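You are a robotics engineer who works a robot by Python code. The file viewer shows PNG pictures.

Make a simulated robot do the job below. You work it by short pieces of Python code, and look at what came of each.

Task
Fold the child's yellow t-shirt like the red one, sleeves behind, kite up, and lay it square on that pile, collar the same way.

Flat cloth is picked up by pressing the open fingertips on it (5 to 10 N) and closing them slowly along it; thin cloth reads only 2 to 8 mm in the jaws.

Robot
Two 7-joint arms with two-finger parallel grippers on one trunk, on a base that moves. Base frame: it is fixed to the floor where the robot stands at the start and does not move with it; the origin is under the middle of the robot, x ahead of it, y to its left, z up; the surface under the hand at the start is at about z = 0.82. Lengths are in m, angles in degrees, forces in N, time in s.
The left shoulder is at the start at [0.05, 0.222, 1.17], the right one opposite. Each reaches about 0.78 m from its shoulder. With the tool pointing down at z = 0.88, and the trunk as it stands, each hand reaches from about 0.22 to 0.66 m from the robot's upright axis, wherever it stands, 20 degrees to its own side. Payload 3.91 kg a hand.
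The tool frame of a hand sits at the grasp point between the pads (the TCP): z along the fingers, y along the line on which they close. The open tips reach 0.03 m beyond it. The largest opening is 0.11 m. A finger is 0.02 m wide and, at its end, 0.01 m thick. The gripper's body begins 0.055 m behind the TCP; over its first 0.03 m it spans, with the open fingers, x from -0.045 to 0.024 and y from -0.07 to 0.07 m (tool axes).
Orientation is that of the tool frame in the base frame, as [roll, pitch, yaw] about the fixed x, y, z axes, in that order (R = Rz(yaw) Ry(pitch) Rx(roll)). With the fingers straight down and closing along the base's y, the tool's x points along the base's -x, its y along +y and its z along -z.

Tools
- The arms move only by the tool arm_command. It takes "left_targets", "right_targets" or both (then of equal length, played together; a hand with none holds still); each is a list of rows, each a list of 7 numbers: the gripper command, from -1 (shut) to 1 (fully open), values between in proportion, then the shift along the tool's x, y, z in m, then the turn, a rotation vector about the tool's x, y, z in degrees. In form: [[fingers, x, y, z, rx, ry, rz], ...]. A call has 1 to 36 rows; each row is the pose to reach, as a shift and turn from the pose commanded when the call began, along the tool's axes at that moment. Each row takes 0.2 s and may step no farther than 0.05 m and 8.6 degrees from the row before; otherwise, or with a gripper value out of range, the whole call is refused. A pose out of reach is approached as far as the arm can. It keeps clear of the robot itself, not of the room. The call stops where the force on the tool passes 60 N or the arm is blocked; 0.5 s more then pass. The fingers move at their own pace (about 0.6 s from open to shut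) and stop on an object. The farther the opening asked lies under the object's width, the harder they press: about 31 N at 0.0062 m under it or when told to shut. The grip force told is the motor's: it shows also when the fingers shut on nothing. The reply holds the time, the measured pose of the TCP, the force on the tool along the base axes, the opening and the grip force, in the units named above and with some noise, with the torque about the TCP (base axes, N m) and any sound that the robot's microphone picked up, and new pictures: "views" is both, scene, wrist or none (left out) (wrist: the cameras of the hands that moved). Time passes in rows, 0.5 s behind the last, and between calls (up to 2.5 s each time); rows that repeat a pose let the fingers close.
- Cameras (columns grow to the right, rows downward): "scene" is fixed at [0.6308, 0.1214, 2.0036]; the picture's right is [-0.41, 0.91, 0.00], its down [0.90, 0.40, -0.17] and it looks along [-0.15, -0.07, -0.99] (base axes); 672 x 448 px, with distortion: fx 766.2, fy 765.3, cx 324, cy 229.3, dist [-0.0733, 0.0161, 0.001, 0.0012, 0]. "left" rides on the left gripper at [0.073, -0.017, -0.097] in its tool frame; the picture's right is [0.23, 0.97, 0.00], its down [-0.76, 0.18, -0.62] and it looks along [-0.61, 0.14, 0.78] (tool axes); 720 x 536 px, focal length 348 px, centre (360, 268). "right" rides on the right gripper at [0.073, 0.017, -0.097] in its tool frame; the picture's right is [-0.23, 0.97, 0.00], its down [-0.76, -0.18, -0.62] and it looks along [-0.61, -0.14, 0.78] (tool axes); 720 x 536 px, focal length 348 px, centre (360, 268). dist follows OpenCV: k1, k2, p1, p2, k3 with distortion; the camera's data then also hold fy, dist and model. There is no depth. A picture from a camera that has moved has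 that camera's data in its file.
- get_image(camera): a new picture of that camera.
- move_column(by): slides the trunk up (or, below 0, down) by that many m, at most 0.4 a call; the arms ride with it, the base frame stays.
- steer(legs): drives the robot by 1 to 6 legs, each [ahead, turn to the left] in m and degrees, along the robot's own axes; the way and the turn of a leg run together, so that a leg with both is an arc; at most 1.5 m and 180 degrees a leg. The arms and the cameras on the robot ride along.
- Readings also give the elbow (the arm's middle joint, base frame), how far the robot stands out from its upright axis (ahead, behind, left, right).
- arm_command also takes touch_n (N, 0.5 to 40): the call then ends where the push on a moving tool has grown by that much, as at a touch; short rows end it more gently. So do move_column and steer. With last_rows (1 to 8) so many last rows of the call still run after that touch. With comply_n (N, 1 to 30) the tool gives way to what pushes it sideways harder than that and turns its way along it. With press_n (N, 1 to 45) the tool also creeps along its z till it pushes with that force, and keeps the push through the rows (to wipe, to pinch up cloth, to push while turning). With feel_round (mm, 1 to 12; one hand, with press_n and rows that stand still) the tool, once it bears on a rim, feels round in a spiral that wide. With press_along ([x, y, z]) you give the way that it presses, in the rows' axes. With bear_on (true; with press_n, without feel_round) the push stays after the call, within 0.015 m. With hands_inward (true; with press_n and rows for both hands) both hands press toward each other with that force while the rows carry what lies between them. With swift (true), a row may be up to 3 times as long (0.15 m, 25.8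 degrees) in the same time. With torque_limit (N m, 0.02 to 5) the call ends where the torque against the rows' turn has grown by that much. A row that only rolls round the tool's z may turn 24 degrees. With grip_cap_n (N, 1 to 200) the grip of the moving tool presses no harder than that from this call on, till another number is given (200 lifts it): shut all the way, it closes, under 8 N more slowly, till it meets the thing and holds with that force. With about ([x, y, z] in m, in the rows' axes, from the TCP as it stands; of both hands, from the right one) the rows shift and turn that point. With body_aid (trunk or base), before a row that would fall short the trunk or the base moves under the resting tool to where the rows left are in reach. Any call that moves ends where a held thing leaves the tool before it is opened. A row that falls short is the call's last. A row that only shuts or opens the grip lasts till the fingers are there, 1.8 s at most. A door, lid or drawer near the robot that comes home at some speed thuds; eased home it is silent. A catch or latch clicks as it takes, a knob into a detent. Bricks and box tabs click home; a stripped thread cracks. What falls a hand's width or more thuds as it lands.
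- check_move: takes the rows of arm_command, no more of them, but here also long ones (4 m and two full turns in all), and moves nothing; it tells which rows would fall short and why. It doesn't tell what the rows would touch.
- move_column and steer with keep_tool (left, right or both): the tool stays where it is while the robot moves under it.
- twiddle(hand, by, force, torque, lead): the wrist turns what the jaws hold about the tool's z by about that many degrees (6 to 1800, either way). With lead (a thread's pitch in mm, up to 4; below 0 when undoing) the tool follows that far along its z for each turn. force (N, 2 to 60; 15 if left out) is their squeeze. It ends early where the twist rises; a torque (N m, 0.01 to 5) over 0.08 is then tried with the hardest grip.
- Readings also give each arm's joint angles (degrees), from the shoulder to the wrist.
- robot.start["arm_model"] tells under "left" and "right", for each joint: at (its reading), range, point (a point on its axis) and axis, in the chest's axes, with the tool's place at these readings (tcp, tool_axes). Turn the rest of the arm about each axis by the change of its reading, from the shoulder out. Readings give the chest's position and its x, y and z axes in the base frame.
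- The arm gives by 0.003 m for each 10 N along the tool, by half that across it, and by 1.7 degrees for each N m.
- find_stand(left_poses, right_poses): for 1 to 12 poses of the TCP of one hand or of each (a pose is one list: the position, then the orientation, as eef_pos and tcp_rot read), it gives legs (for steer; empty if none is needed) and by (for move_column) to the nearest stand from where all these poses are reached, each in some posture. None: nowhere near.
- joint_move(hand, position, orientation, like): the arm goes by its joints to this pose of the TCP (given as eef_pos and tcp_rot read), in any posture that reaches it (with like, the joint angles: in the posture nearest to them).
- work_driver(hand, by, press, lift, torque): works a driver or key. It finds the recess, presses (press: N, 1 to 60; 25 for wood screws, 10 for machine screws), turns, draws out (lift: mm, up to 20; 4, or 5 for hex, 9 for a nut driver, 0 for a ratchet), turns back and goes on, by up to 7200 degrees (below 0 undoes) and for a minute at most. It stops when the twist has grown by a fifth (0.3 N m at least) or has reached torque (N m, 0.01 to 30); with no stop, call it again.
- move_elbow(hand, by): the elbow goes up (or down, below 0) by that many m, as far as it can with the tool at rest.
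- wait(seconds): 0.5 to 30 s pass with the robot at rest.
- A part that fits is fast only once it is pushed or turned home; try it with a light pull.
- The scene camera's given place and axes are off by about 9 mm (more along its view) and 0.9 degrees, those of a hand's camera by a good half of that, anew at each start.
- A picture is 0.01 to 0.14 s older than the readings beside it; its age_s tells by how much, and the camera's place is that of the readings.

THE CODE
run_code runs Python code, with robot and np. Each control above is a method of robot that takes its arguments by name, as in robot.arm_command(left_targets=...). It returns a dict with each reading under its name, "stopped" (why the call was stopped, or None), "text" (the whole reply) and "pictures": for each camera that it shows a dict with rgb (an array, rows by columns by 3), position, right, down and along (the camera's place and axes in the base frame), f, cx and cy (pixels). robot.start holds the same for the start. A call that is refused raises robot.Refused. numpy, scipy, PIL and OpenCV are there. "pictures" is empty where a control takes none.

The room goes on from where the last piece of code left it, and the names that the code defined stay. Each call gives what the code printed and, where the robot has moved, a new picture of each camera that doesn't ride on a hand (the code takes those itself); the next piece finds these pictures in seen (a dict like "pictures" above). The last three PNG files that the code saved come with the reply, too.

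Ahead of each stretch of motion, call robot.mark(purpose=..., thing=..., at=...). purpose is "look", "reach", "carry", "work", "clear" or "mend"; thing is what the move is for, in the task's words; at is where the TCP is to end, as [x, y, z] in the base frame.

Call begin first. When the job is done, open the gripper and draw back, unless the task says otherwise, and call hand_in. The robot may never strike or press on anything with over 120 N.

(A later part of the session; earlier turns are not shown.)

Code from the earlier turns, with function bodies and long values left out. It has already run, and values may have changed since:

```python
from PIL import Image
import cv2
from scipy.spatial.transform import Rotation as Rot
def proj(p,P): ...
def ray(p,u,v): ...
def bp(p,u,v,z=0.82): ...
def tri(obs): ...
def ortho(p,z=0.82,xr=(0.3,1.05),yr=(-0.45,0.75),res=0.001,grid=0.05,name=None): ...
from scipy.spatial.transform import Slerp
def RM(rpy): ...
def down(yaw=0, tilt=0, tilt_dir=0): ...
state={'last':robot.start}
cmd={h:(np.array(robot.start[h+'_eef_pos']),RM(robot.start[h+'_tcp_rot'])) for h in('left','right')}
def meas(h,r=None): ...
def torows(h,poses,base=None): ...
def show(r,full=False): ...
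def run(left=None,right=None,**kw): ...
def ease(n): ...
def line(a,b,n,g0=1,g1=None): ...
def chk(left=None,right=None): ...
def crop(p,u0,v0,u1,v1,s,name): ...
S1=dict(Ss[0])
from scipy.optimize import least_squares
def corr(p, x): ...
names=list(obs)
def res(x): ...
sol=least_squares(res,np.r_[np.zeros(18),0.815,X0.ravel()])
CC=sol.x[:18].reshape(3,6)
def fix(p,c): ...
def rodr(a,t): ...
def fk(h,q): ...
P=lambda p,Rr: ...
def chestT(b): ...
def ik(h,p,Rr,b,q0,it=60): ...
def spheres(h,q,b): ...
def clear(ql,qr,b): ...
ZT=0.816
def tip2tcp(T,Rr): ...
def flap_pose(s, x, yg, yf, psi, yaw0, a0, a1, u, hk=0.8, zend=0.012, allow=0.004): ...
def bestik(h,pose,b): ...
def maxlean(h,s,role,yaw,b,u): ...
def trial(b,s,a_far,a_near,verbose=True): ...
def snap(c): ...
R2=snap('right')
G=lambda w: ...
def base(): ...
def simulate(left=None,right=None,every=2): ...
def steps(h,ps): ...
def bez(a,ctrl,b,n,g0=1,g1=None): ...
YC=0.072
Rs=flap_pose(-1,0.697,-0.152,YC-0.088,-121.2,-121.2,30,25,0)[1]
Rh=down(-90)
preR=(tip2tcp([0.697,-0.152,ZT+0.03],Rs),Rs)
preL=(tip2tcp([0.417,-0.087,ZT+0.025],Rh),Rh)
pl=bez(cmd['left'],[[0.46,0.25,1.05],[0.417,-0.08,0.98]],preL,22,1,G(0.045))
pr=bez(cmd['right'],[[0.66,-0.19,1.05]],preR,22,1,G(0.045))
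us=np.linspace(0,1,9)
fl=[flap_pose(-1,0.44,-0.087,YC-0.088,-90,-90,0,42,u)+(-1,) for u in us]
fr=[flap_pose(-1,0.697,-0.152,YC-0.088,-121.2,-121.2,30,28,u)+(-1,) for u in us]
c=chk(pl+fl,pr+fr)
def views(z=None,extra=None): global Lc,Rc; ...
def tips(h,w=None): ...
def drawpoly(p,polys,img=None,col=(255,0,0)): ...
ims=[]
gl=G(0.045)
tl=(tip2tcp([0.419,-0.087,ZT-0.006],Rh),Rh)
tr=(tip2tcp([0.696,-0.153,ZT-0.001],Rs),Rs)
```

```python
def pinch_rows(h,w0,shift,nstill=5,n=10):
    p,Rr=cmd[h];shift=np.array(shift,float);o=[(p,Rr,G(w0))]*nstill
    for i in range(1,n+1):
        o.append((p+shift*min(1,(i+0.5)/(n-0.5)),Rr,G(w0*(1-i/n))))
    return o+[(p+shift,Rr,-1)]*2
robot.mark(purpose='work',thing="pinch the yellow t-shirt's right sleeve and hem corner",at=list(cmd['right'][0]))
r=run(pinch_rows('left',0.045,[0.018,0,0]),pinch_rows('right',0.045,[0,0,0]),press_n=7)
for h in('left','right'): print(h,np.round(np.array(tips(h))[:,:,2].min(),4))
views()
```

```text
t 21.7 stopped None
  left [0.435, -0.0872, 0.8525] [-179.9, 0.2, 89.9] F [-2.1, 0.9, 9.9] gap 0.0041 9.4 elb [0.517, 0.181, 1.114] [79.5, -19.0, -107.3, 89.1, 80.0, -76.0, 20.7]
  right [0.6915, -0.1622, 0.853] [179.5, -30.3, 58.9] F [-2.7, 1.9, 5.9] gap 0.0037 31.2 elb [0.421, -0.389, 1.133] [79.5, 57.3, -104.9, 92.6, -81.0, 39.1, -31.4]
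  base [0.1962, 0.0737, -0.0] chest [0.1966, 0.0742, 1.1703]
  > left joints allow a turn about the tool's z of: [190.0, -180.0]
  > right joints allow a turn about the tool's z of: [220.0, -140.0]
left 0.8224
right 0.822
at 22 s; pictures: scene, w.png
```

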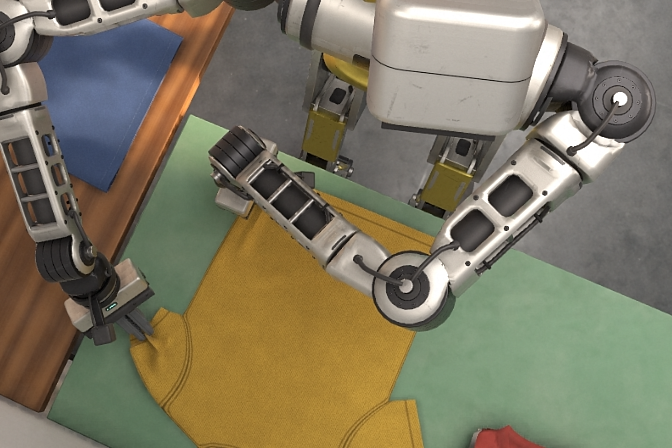

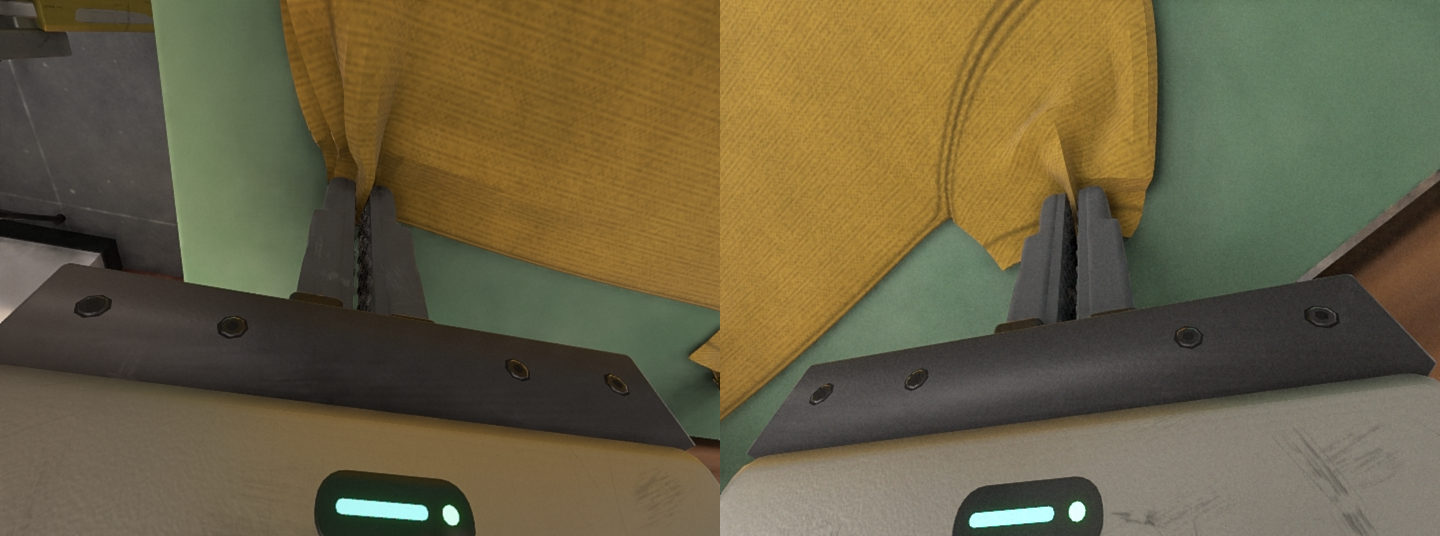

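```python
crop(R2,0,0,720,300,2,'c1.png')
R2raw=None
def res2(x): return np.r_[res(x),(x[18]-0.8235)/0.001]
sol=least_squares(res2,sol.x);CCold=CC.copy();CC=sol.x[:18].reshape(3,6)
print(np.round(np.degrees(CC[:,:3]),2),np.round(CC[:,3:],4),sol.x[18],sol.cost)
for n,X in zip(names,sol.x[19:].reshape(-1,3)): print(n,np.round(X,4))
ZT=0.822
def sview(name='o1.png',z=0.824,xr=(0.3,0.9),yr=(-0.3,0.55),res=0.0007):
    global Sc
    ss=[robot.get_image(camera='scene')['pictures']['scene'] for i in range(3)]
    Sc=fix(ss[0],'s');Sc['rgb']=np.mean([s['rgb'] for s in ss],0).astype(np.uint8)
    return ortho(Sc,z=z,xr=xr,yr=yr,res=res,name=name)
a=sview(None);b=ortho(fix(S1,'s'),z=0.824,xr=(0.3,0.9),yr=(-0.3,0.55),res=0.0007,grid=0)
def ymask(im):
    hsv=cv2.cvtColor(im,cv2.COLOR_RGB2HSV);return ((hsv[...,0]>15)&(hsv[...,0]<28)&(hsv[...,1]>130)).astype(np.uint8)
cs,_=cv2.findContours(ymask(b),cv2.RETR_EXTERNAL,cv2.CHAIN_APPROX_NONE)
cv2.drawContours(a,[max(cs,key=len)],-1,(255,0,0),1);Image.fromarray(a).save('o1.png')
```

```text
[[ 0.23  0.02  0.64]
 [-0.44  0.09 -0.13]
 [-0.18 -0.21 -0.14]] [[-0.0023  0.0004  0.0127]
 [ 0.0013  0.0043 -0.0031]
 [-0.0011  0.0014 -0.0034]] 0.8229365229900093 12.8166792148316
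A [ 0.3862 -0.0941  0.8228]
B [0.3847 0.2386 0.8232]
C [ 0.6327 -0.1305  0.8231]
D [0.6311 0.277  0.8241]
E [0.6466 0.2416 0.8227]
F [ 0.6466 -0.0947  0.8212]
G [0.7218 0.3329 0.822 ]
H [ 0.7231 -0.1857  0.8221]
T [ 0.3578 -0.2319  0.825 ]
red [0.6078 0.3996 0.8491]
at 22 s; pictures: c1.png, o1.png
```

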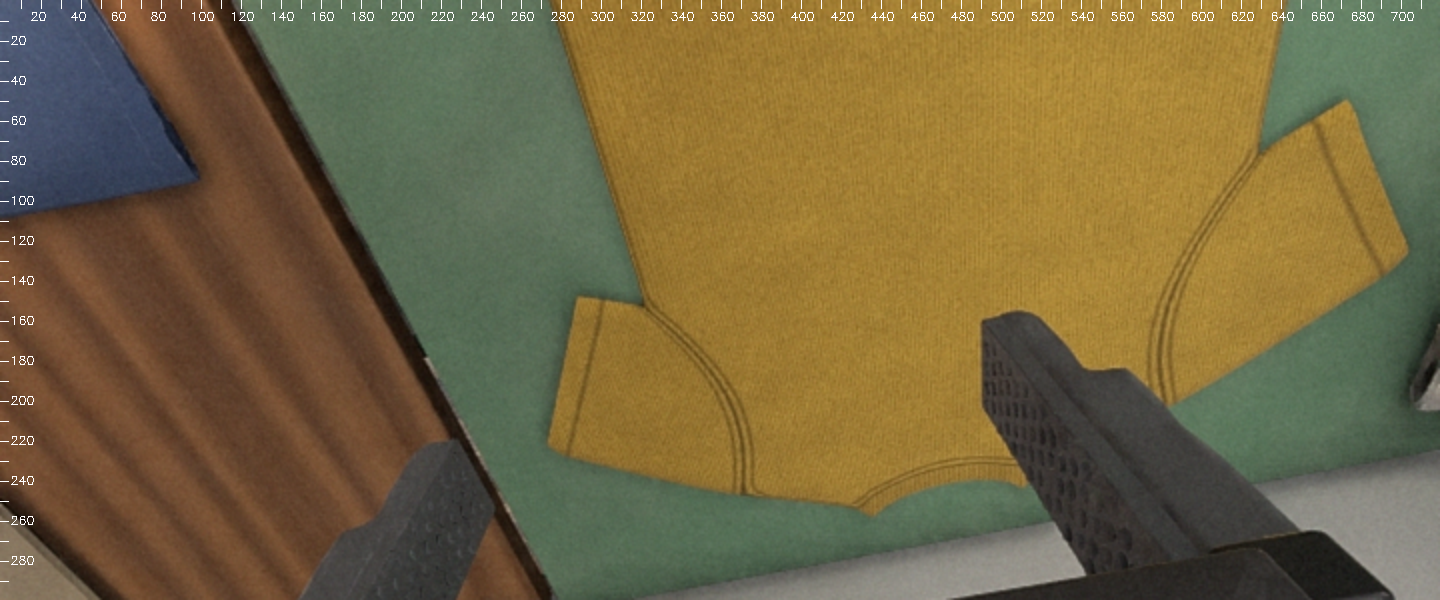

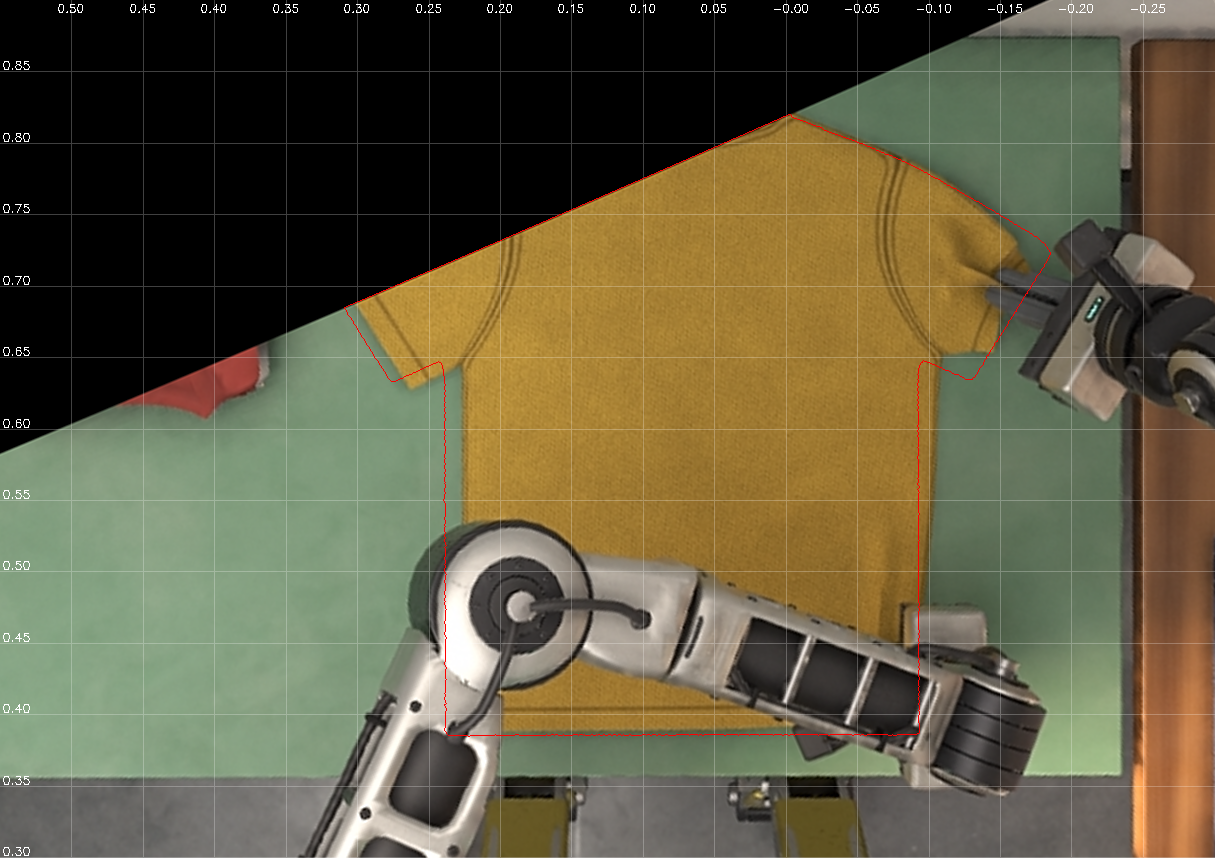

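```python
def tip(h,src=None):
    p,Rr=src or cmd[h];return p+0.03*Rr.apply([0,0,1])
print(tip('left'),tip('right'))
def foldpath(h,s,yf,psi,a0,a1,n,hk,zend,allow,dx=0):
    T=tip(h);R0=cmd[h][1];r_=abs(T[1]-yf);o=[]
    od=np.array([np.cos(np.radians(psi)),np.sin(np.radians(psi)),0]);ax=np.cross([0,0,1],od)
    for u in ease(n):
        phi=np.pi*u
        P_=np.array([T[0]+dx*u,yf+s*(r_*np.cos(phi)+allow*u),T[2]+hk*r_*np.sin(phi)+zend*u])
        Rr=Rot.from_rotvec(np.array([s,0,0])*phi)*Rot.from_rotvec(ax*(phi+np.radians((-a1-a0)*u)))*R0
        o.append((tip2tcp(P_,Rr),Rr,-1))
    return o
fl=foldpath('left',-1,-0.031,-90,0,42,20,0.85,0.022,0.004)
fr=foldpath('right',-1,-0.031,-121.2,30,28,20,0.8,0.020,0.004)
print(steps('left',fl),steps('right',fr),tip('left',fl[-1][:2]),tip('right',fr[-1][:2]));simulate(fl,fr)
c=chk(fl,fr)
if 'every row is in reach' in c['text']:
    robot.mark(purpose='work',thing="fold the yellow t-shirt's right side in",at=list(fr[-1][0]))
    r=run(fl,fr);views();sview()
```

```text
[ 0.43494746 -0.08730463  0.82250023] [ 0.69954203 -0.14937541  0.82709912]
(np.float64(0.0121), np.float64(2.62)) (np.float64(0.024), np.float64(6.14)) [0.43494746 0.02130463 0.84450023] [0.69954203 0.08337541 0.84709912]
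ik err [0. 0.] min clear 0.058 at 10 wall 0.126 [  60.   36. -100.  131.   45.  -44.   12.] [  87.  -11. -115.   61. -101.   86.  -46.]
every row is in reach
t 26.2 stopped None
  left [0.4355, 0.0416, 0.8648] [-180.0, 42.0, 90.1] F [-1.9, -0.6, -1.2] gap 0.004 9.3 elb [0.486, 0.445, 1.072] [68.9, 33.7, -110.1, 130.7, 40.7, -38.8, 21.8]
  right [0.6904, 0.0945, 0.8681] [179.9, 27.5, 121.7] F [-1.2, -1.3, -1.9] gap 0.0035 30.8 elb [0.536, -0.075, 1.147] [87.0, -10.9, -115.6, 60.7, -101.2, 85.0, -46.2]
  base [0.1963, 0.0737, -0.0] chest [0.1975, 0.0737, 1.1709]
  > left joints allow a turn about the tool's z of: [280.0, -210.0]
  > right joints allow a turn about the tool's z of: [220.0, -120.0]
at 27 s; pictures: scene, w.png, o1.png
```

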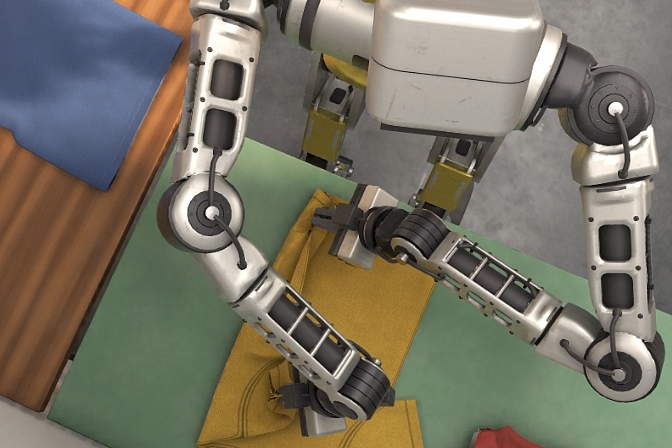

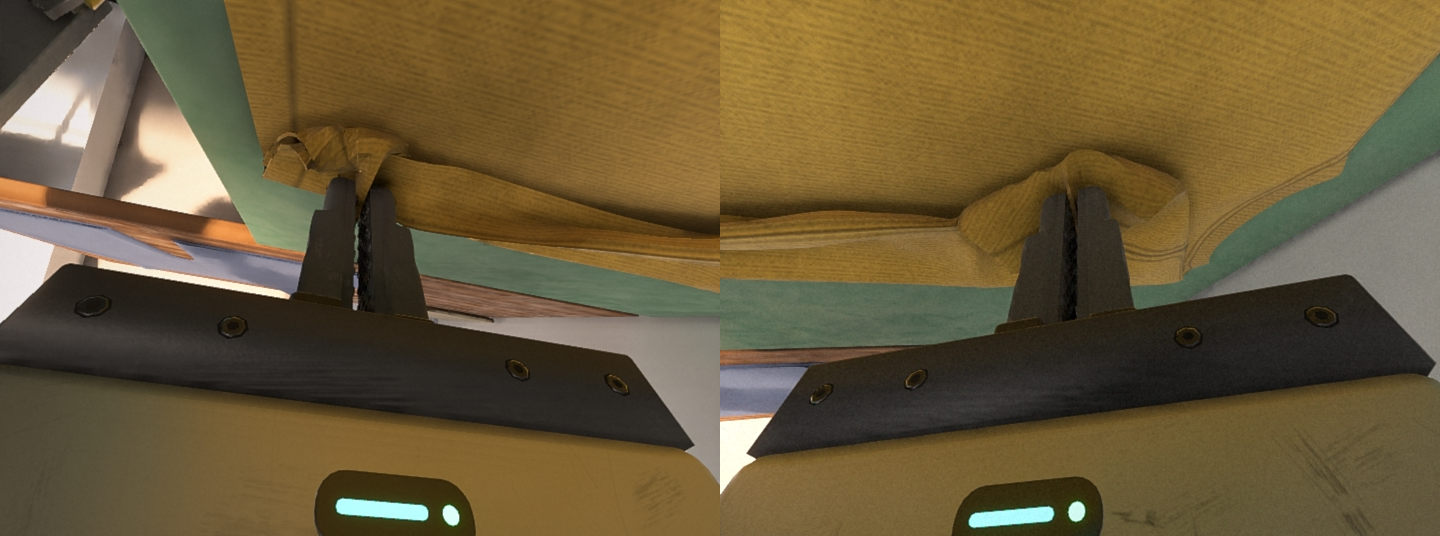

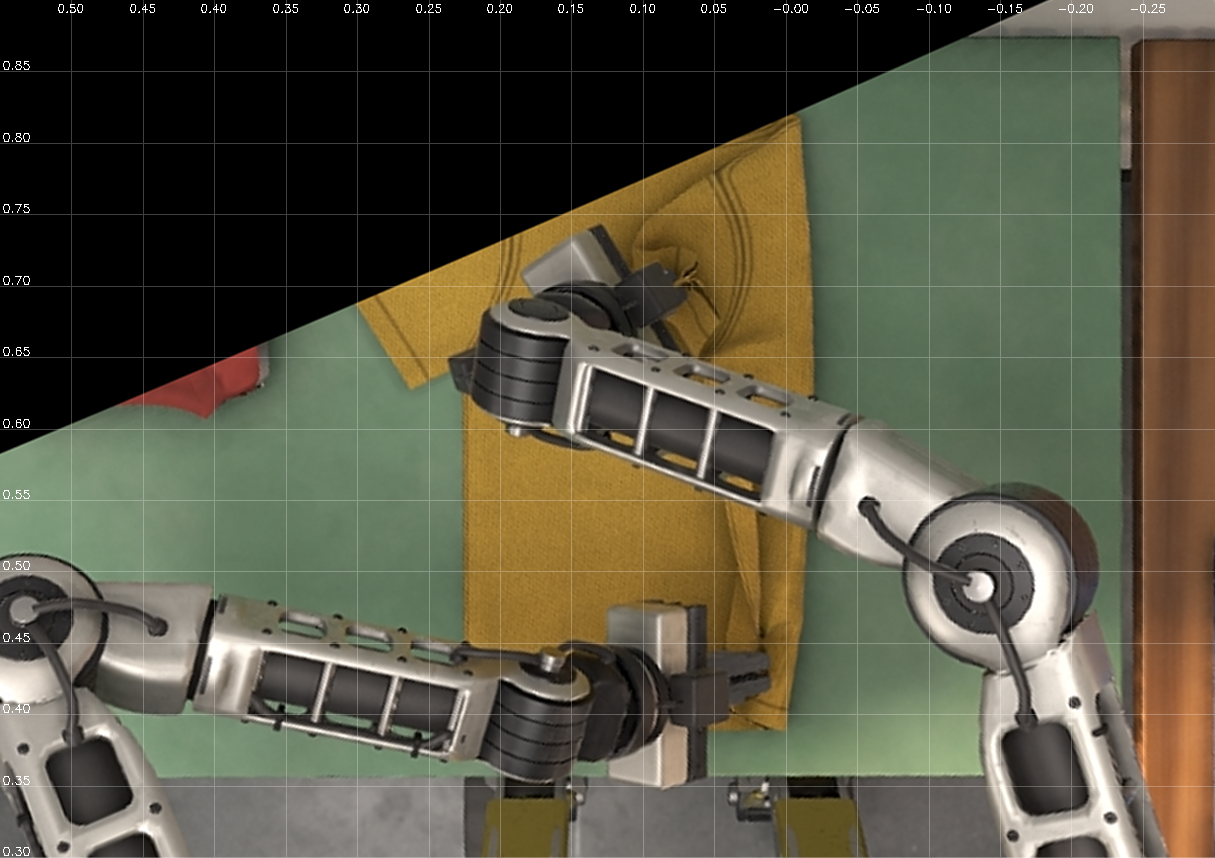

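```python
def at(T,Rr): return (tip2tcp(T,Rr),Rr)
def tipbez(h,ctrl,T1,R1,n,g0=-1,g1=None):
    ps=bez((tip(h),cmd[h][1]),ctrl,(np.array(T1,float),R1),n,g0,g1)
    return [(tip2tcp(p,Rr),Rr,g) for p,Rr,g in ps]
Rl55=Rot.from_euler('x',-13,degrees=True)*cmd['left'][1]
Rr2=Rot.from_euler('x',-8,degrees=True)*cmd['right'][1]
pl=tipbez('left',[[0.434,0.005,0.868]],[0.433,-0.024,0.874],Rl55,8)
pr=tipbez('right',[[0.701,0.065,0.89]],[0.704,0.012,0.905],Rr2,8)
simulate(pl,pr);c=chk(pl,pr)
if 'every row is in reach' in c['text']:
    robot.mark(purpose='mend',thing="yellow t-shirt's right crease",at=list(pr[-1][0]))
    r=run(pl,pr);views();sview()
```

```text
ik err [0. 0.] min clear 0.088 at 0 wall 0.122 [  62.   32. -105.  129.   33.  -30.   24.] [  96.   -2. -115.   73. -100.   93.  -47.]
every row is in reach
t 28.8 stopped None
  left [0.4336, 0.001, 0.8882] [179.8, 55.1, 90.0] F [-0.8, 0.1, -3.2] gap 0.004 9.3 elb [0.475, 0.439, 1.041] [61.3, 32.4, -104.3, 128.7, 33.1, -30.6, 23.4]
  right [0.6958, 0.0272, 0.9246] [-174.7, 34.2, 124.6] F [-2.4, -2.0, -1.8] gap 0.0035 30.8 elb [0.544, -0.12, 1.191] [95.6, -2.0, -116.3, 73.0, -99.4, 92.6, -47.8]
  base [0.1963, 0.0737, -0.0] chest [0.1976, 0.0738, 1.1708]
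  > left joints allow a turn about the tool's z of: [300.0, -210.0]
  > right joints allow a turn about the tool's z of: [220.0, -120.0]
at 30 s; pictures: scene, w.png, o1.png
```

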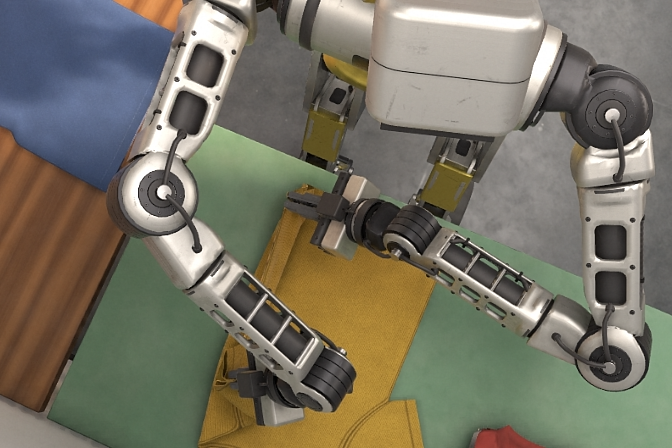

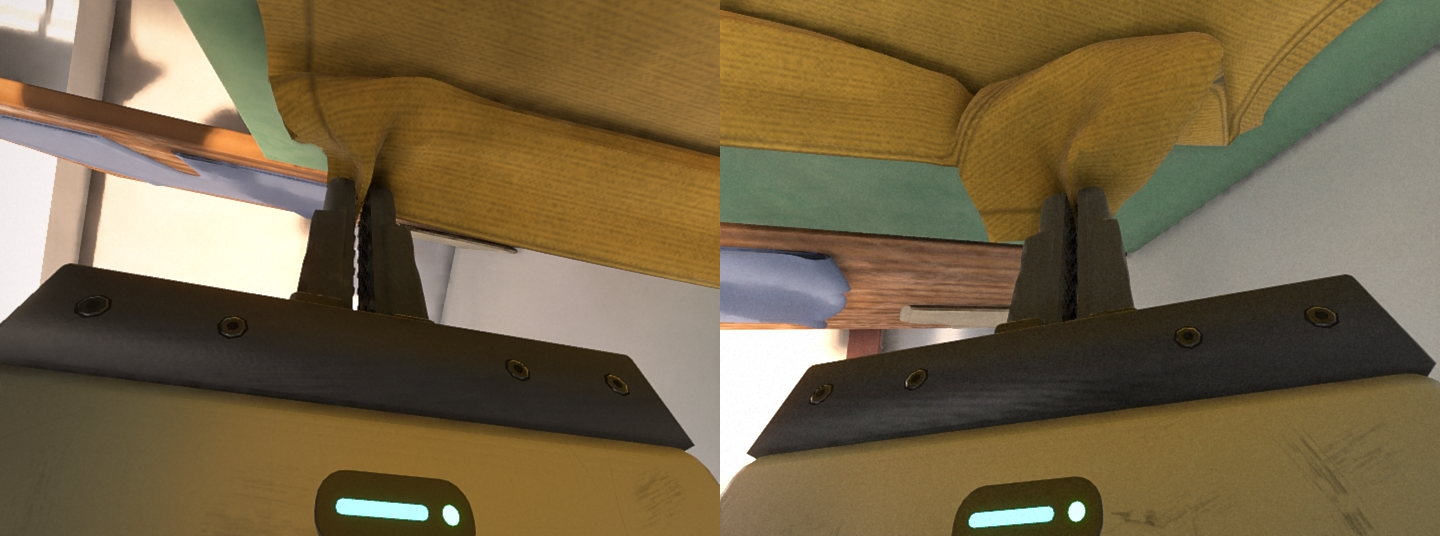

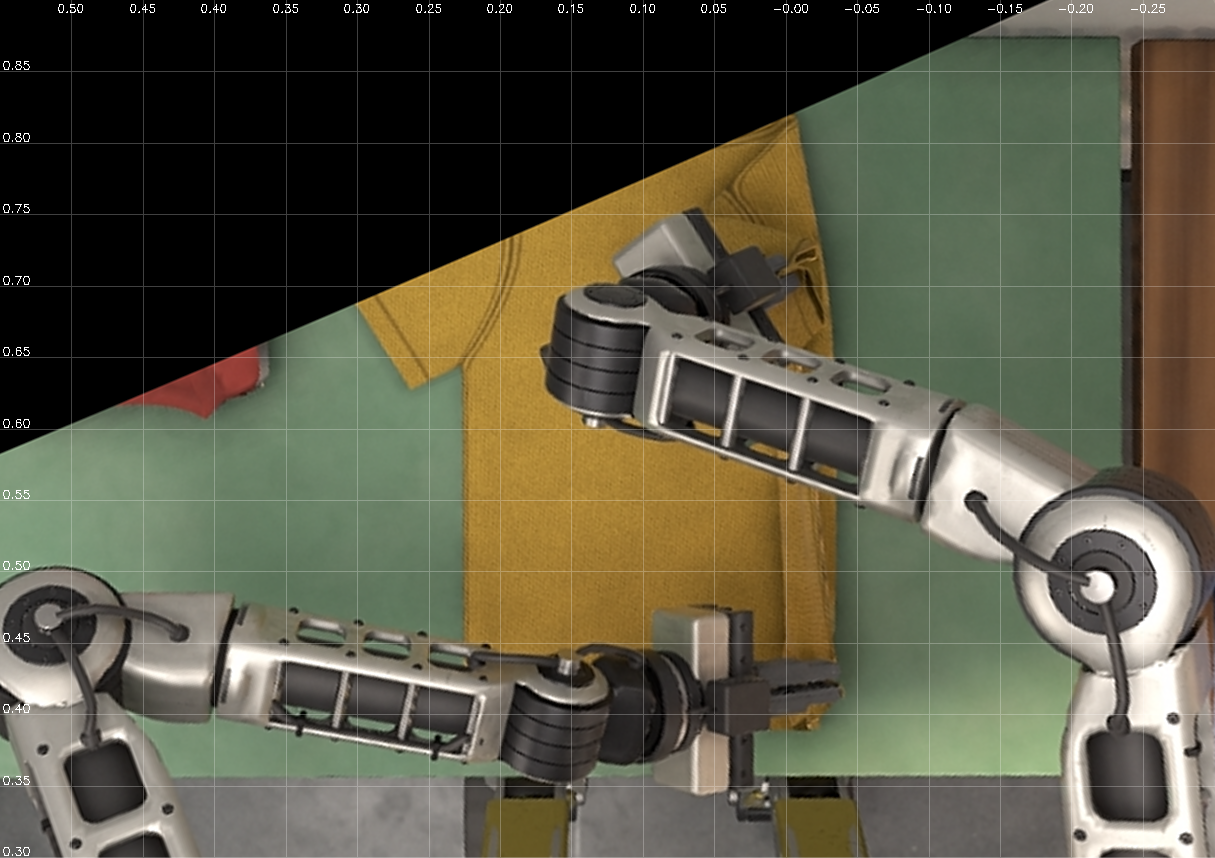

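```python
pl=tipbez('left',[],[0.433,-0.040,0.890],cmd['left'][1],5)
pr=tipbez('right',[[0.702,-0.015,0.932]],[0.700,-0.055,0.930],cmd['right'][1],5)
c=chk(pl,pr)
if 'every row is in reach' in c['text']:
    robot.mark(purpose='mend',thing="yellow t-shirt's right crease",at=list(pr[-1][0]))
    r=run(pl,pr);views();sview()
```

```text
every row is in reach
t 33.5 stopped None
  left [0.4343, -0.0156, 0.9044] [179.8, 55.0, 90.0] F [-1.8, -0.4, -3.2] gap 0.004 9.2 elb [0.485, 0.423, 1.043] [62.6, 28.9, -102.1, 128.8, 34.7, -33.9, 25.2]
  right [0.692, -0.0407, 0.9493] [-174.8, 34.1, 124.6] F [0.7, -0.7, -2.1] gap 0.0035 31.5 elb [0.54, -0.187, 1.218] [100.9, 10.9, -117.0, 86.8, -100.3, 92.1, -47.8]
  base [0.1963, 0.0737, -0.0] chest [0.1976, 0.0736, 1.1708]
  > left joints allow a turn about the tool's z of: [310.0, -200.0]
  > right joints allow a turn about the tool's z of: [230.0, -120.0]
at 34 s; pictures: scene, w.png, o1.png
```

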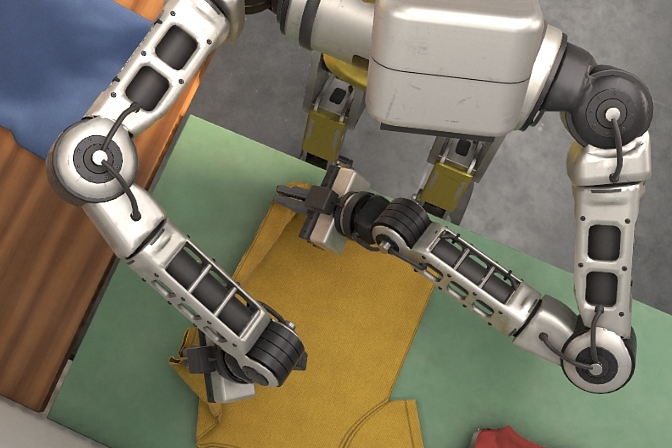

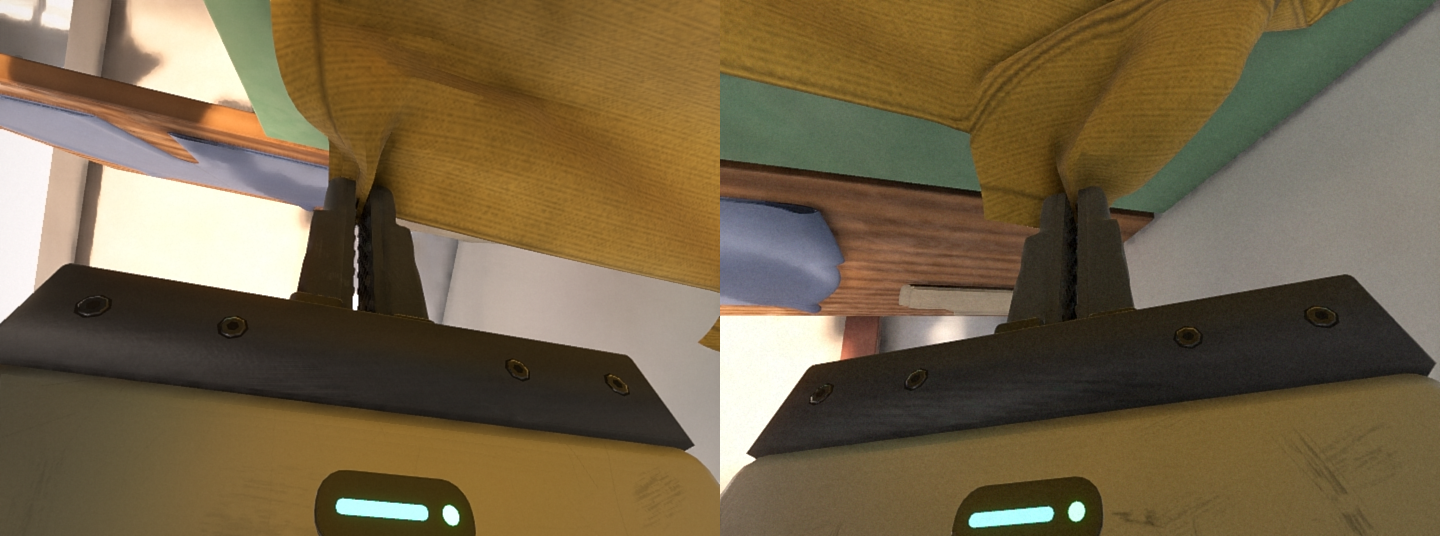

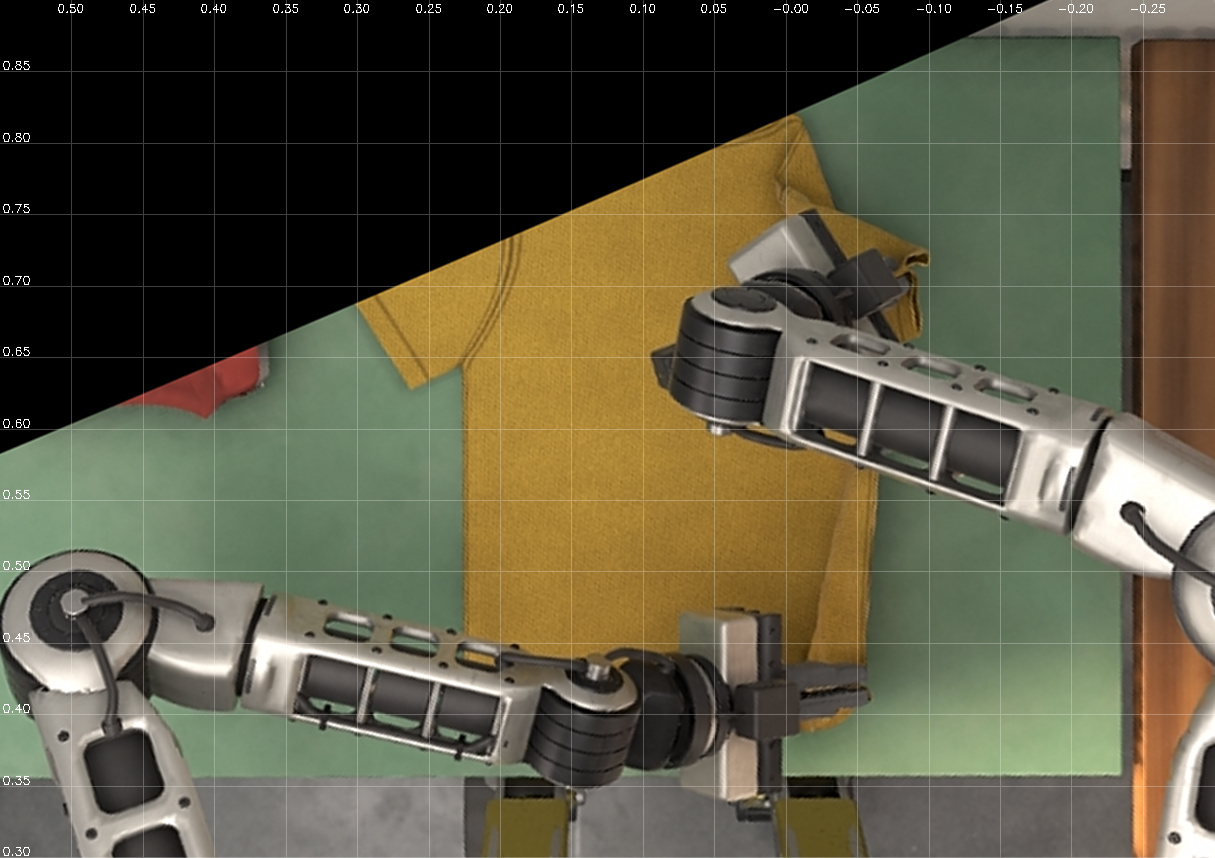

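```python
Rl60=Rot.from_euler('x',-5,degrees=True)*cmd['left'][1]
Ra=Rot.from_euler('x',14,degrees=True)*cmd['right'][1]
def spline(h,Ts,Rs,n,g0=-1,g1=None,tipmode=True):
    from scipy.interpolate import CubicSpline
    g1=g0 if g1 is None else g1
    T=np.array([tip(h) if tipmode else cmd[h][0]]+list(Ts),float);RR=Rot.concatenate([cmd[h][1]]+list(Rs))
    d=np.r_[0,np.cumsum(np.linalg.norm(np.diff(T,axis=0),axis=1)+1e-4)];d/=d[-1]
    cs=CubicSpline(d,T,bc_type='natural');sl=Slerp(d,RR);o=[]
    for s in np.minimum(ease(n),1):
        Rr=sl(s);o.append((tip2tcp(cs(s),Rr) if tipmode else cs(s),Rr,g0+(g1-g0)*s))
    return o
pr=spline('right',[[0.706,-0.088,0.898],[0.711,-0.06,0.872],[0.712,0.0,0.866],[0.712,0.045,0.852]],[Ra,Ra,cmd['right'][1],cmd['right'][1]],16)
pl=spline('left',[[0.434,-0.046,0.878],[0.436,-0.035,0.870],[0.437,-0.012,0.863]],[cmd['left'][1],cmd['left'][1],Rl60],16)
print(steps('left',pl),steps('right',pr));simulate(pl,pr);c=chk(pl,pr)
if 'every row is in reach' in c['text']:
    robot.mark(purpose='work',thing="fold the yellow t-shirt's right side in",at=list(pr[-1][0]))
    r=run(pl,pr);views();sview()
```

```text
(np.float64(0.0048), np.float64(0.82)) (np.float64(0.0176), np.float64(3.67))
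ik err [0. 0.] min clear 0.098 at 0 wall 0.113 [  59.   37. -106.  127.   31.  -21.   20.] [  87.  -10. -117.   59. -103.   90.  -50.]
every row is in reach
t 40.5 stopped None
  left [0.4379, 0.014, 0.8754] [179.3, 59.7, 89.6] F [-2.4, -1.5, -2.5] gap 0.004 9.1 elb [0.456, 0.459, 1.034] [58.0, 36.9, -105.2, 126.5, 30.5, -21.4, 20.0]
  right [0.7028, 0.0595, 0.8709] [-175.3, 34.0, 124.1] F [-2.2, -2.6, -2.1] gap 0.0035 31.3 elb [0.536, -0.079, 1.145] [86.8, -10.2, -117.9, 59.0, -102.9, 89.5, -49.7]
  base [0.1963, 0.0737, -0.0] chest [0.1976, 0.0736, 1.1708]
  > left joints allow a turn about the tool's z of: [300.0, -220.0]
  > right joints allow a turn about the tool's z of: [230.0, -120.0]
at 40 s; pictures: scene, w.png, o1.png
```

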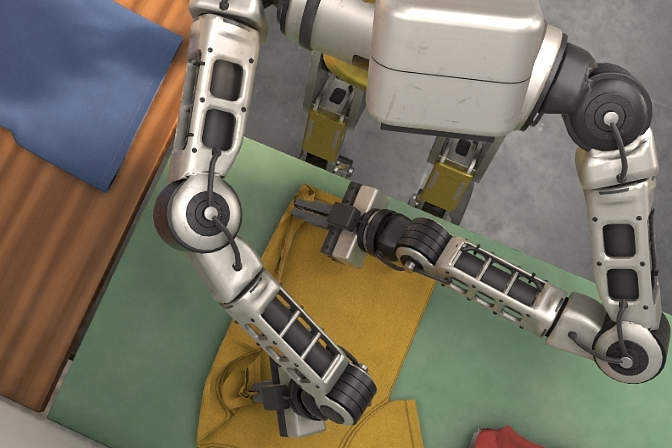

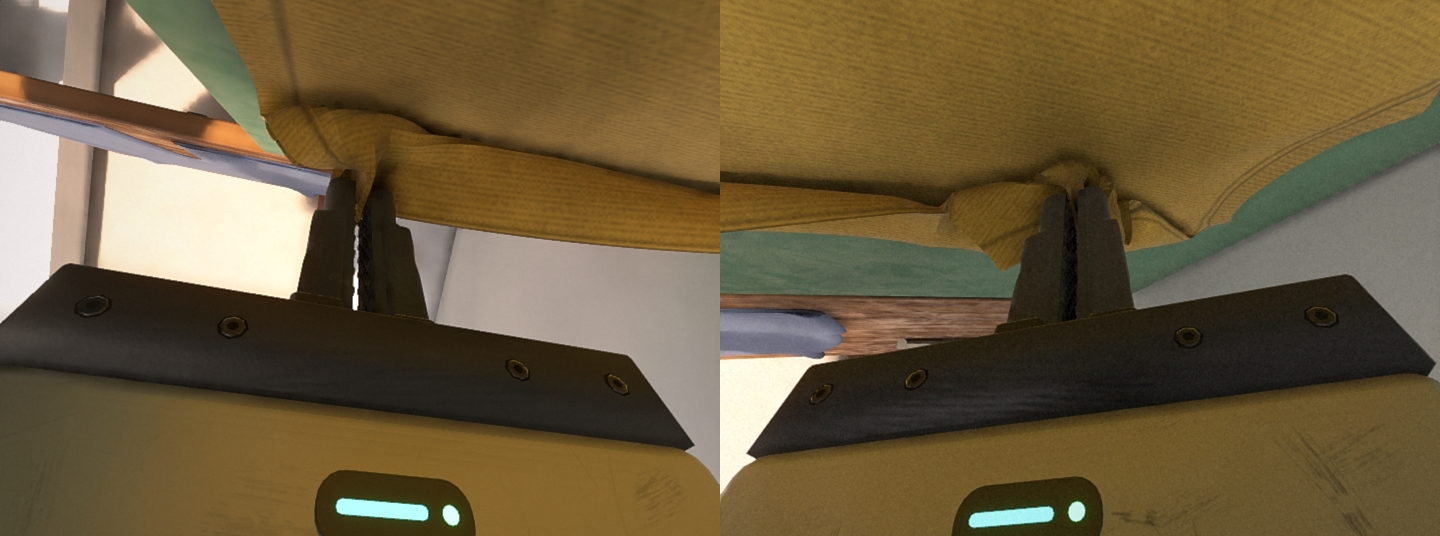

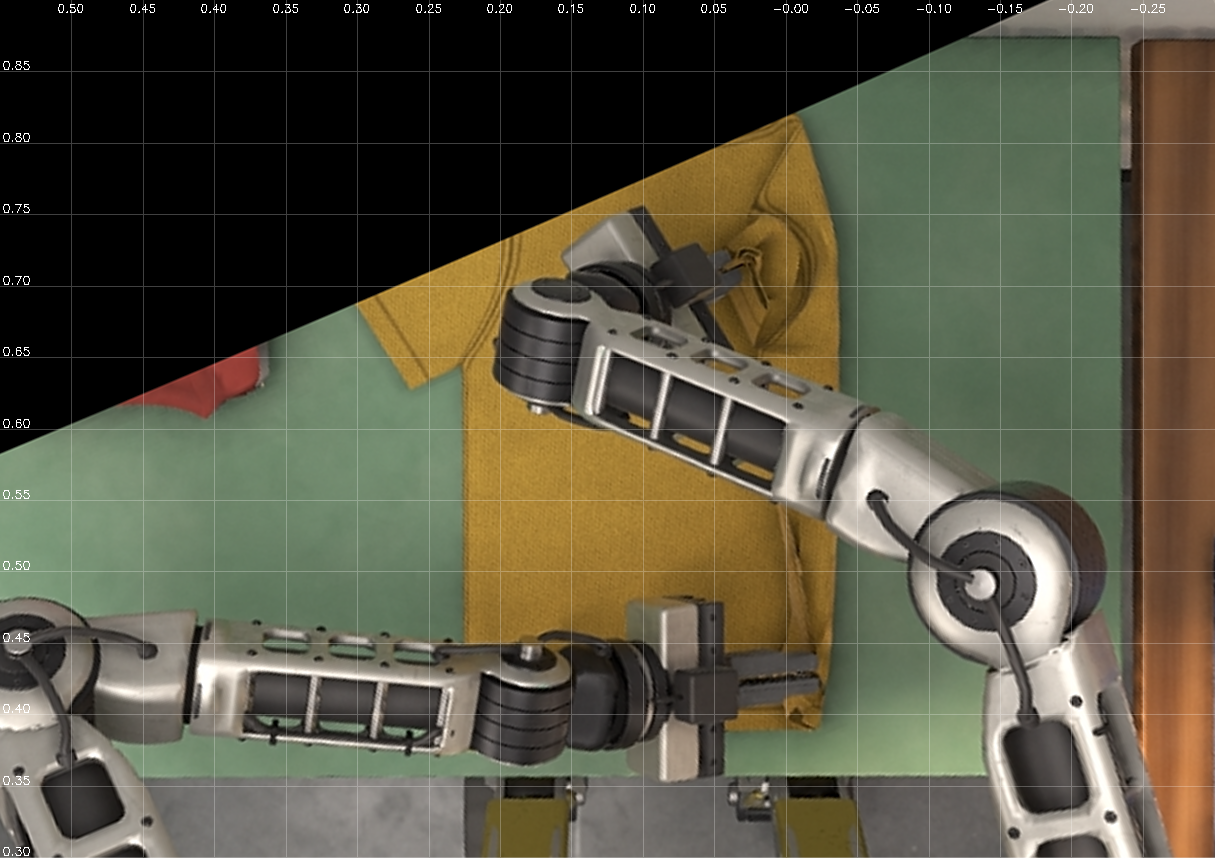

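```python
def seq(h,items):
    # items: (tip offset from now, rotation or None, opening)
    T=tip(h);R0=cmd[h][1];return [(tip2tcp(T+np.array(d),Rr or R0) if Rr is None else tip2tcp(T+np.array(d),Rr),R0 if Rr is None else Rr,G(w)) for d,Rr,w in items]
ws=[0.008,0.012,0.016,0.020,0.024,0.029,0.034,0.04]
dl=[0.001,0.005,0.011,0.018,0.026,0.035,0.045,0.056]
pl=seq('left',[([0,d,0.0+0.1*d],None,w) for d,w in zip(dl,ws)]+[([0,0.07,0.018],None,0.04),([0,0.085,0.035],None,0.04),([0,0.098,0.052],None,0.04),([0,0.105,0.062],None,0.04)])
pr=seq('right',[([-0.15*d,0.9*d,0.12*d],None,w) for d,w in zip(dl,ws)]+[([-0.012,0.06,0.02],None,0.04),([-0.016,0.066,0.04],None,0.04),([-0.02,0.07,0.06],None,0.04),([-0.022,0.07,0.072],None,0.04)])
simulate(pl,pr);c=chk(pl,pr)
if 'every row is in reach' in c['text']:
    robot.mark(purpose='clear',thing="yellow t-shirt's right side",at=list(pr[-1][0]))
    r=run(pl,pr);views();sview()
```

```text
ik err [0. 0.] min clear 0.081 at 10 wall 0.115 [  96.   57. -135.  141.   47.   -3.   12.] [  88.  -19. -105.   52. -107.  102.  -52.]
every row is in reach
t 44.0 stopped None
  left [0.4382, 0.1193, 0.9385] [-179.9, 59.9, 90.3] F [-3.0, -0.7, -4.1] gap 0.0402 0.1 elb [0.424, 0.537, 1.172] [95.0, 56.6, -134.7, 140.7, 46.9, -3.5, 11.7]
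  right [0.6814, 0.1307, 0.9434] [-175.0, 34.1, 124.1] F [-1.4, -2.6, -2.9] gap 0.0396 0.0 elb [0.519, -0.026, 1.175] [92.4, -20.8, -111.9, 51.3, -97.8, 98.6, -51.6]
  base [0.1963, 0.0737, -0.0] chest [0.1976, 0.0737, 1.1708]
  > left joints allow a turn about the tool's z of: [310.0, -200.0]
  > right joints allow a turn about the tool's z of: [220.0, -120.0]
at 44 s; pictures: scene, w.png, o1.png
```

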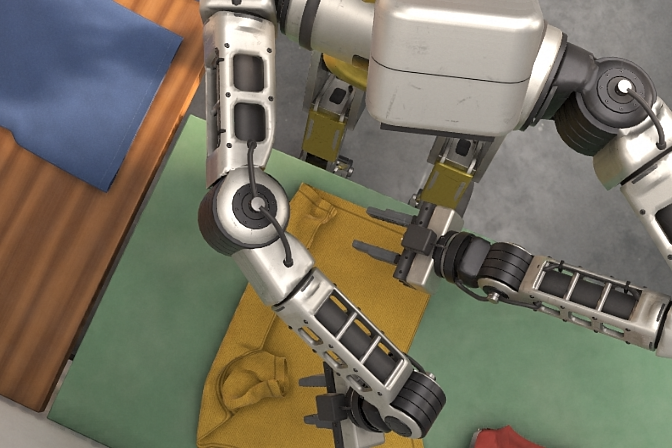

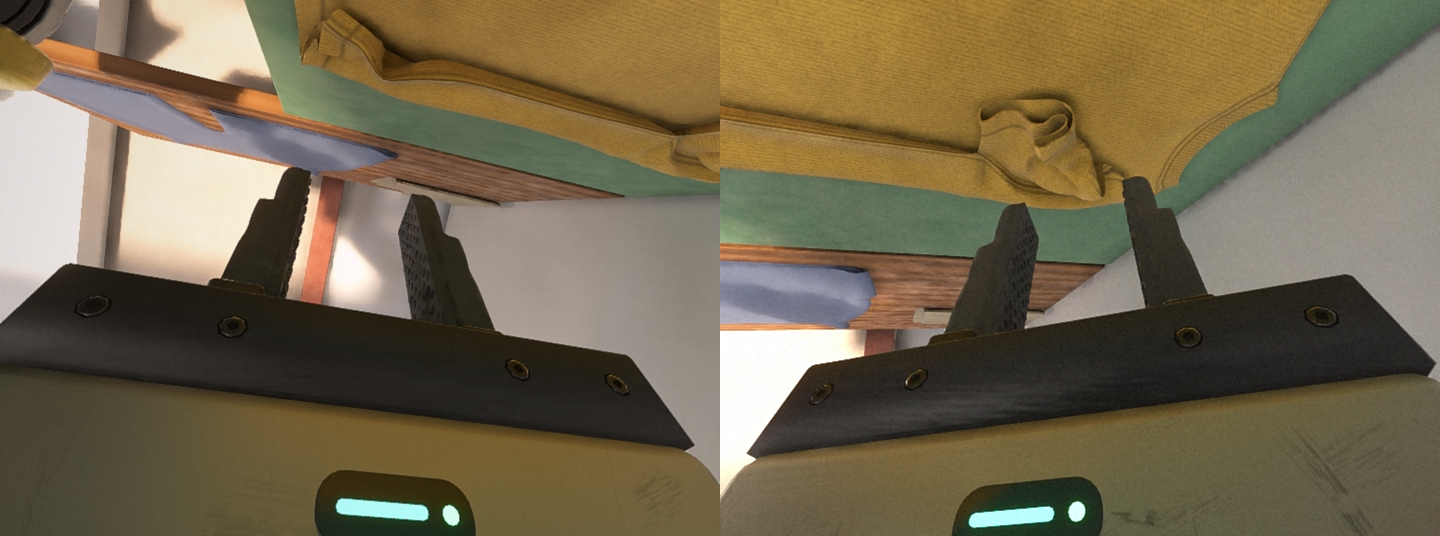

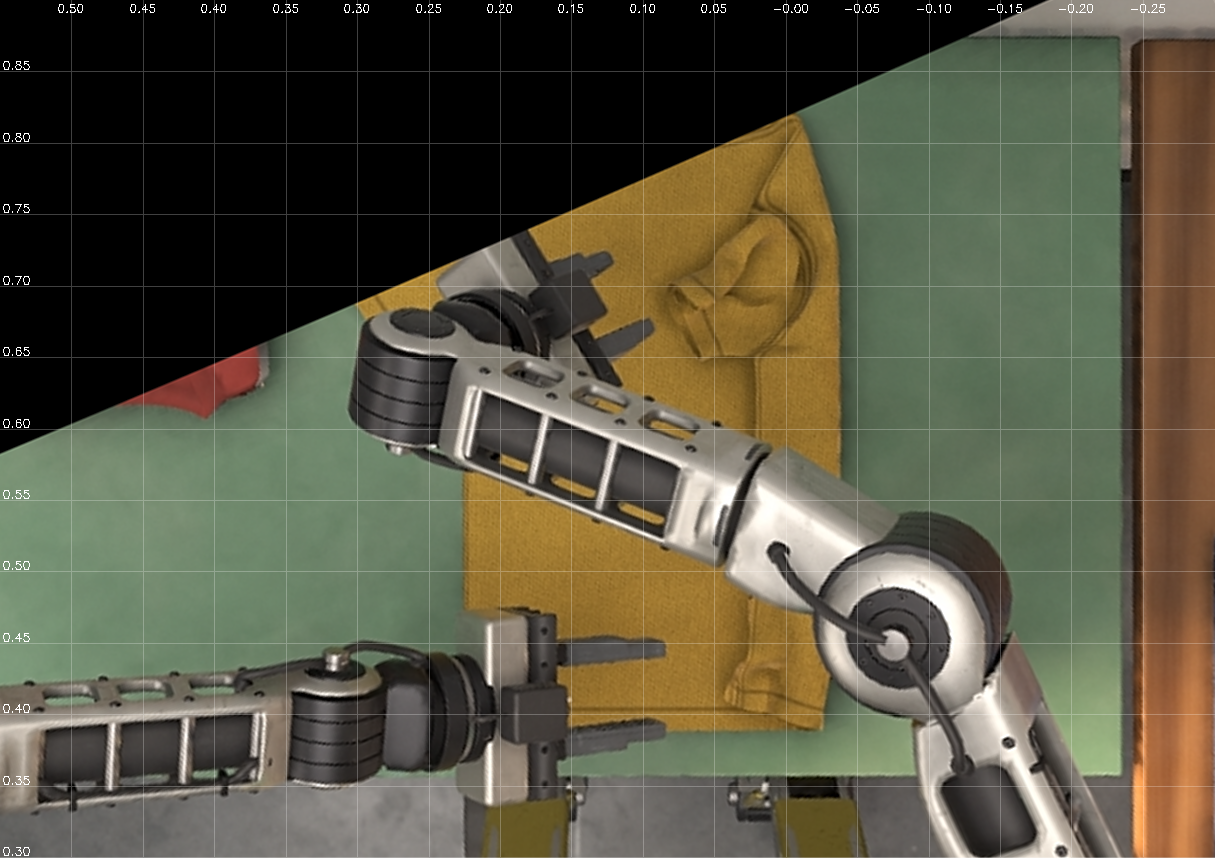

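```python
def avg(c,n=4):
    ss=[robot.get_image(camera=c)['pictures'][c] for i in range(n)]
    p=fix(ss[0],c);p['rgb']=np.mean([s['rgb'] for s in ss],0).astype(np.uint8);return p
def bright(p,g=1.5):
    q=dict(p);q['rgb']=np.clip(p['rgb'].astype(float)*g,0,255).astype(np.uint8);return q
Rc=avg('right');Lc=avg('left');Sc=avg('scene',6)
crop(bright(Rc),200,50,480,240,5,'c1.png')
crop(bright(Sc,1.3),180,320,340,448,8,'c2.png')
crop(bright(Lc),280,0,520,130,5,'c3.png')
```

```text
at 44 s; pictures: c1.png, c2.png, c3.png
```

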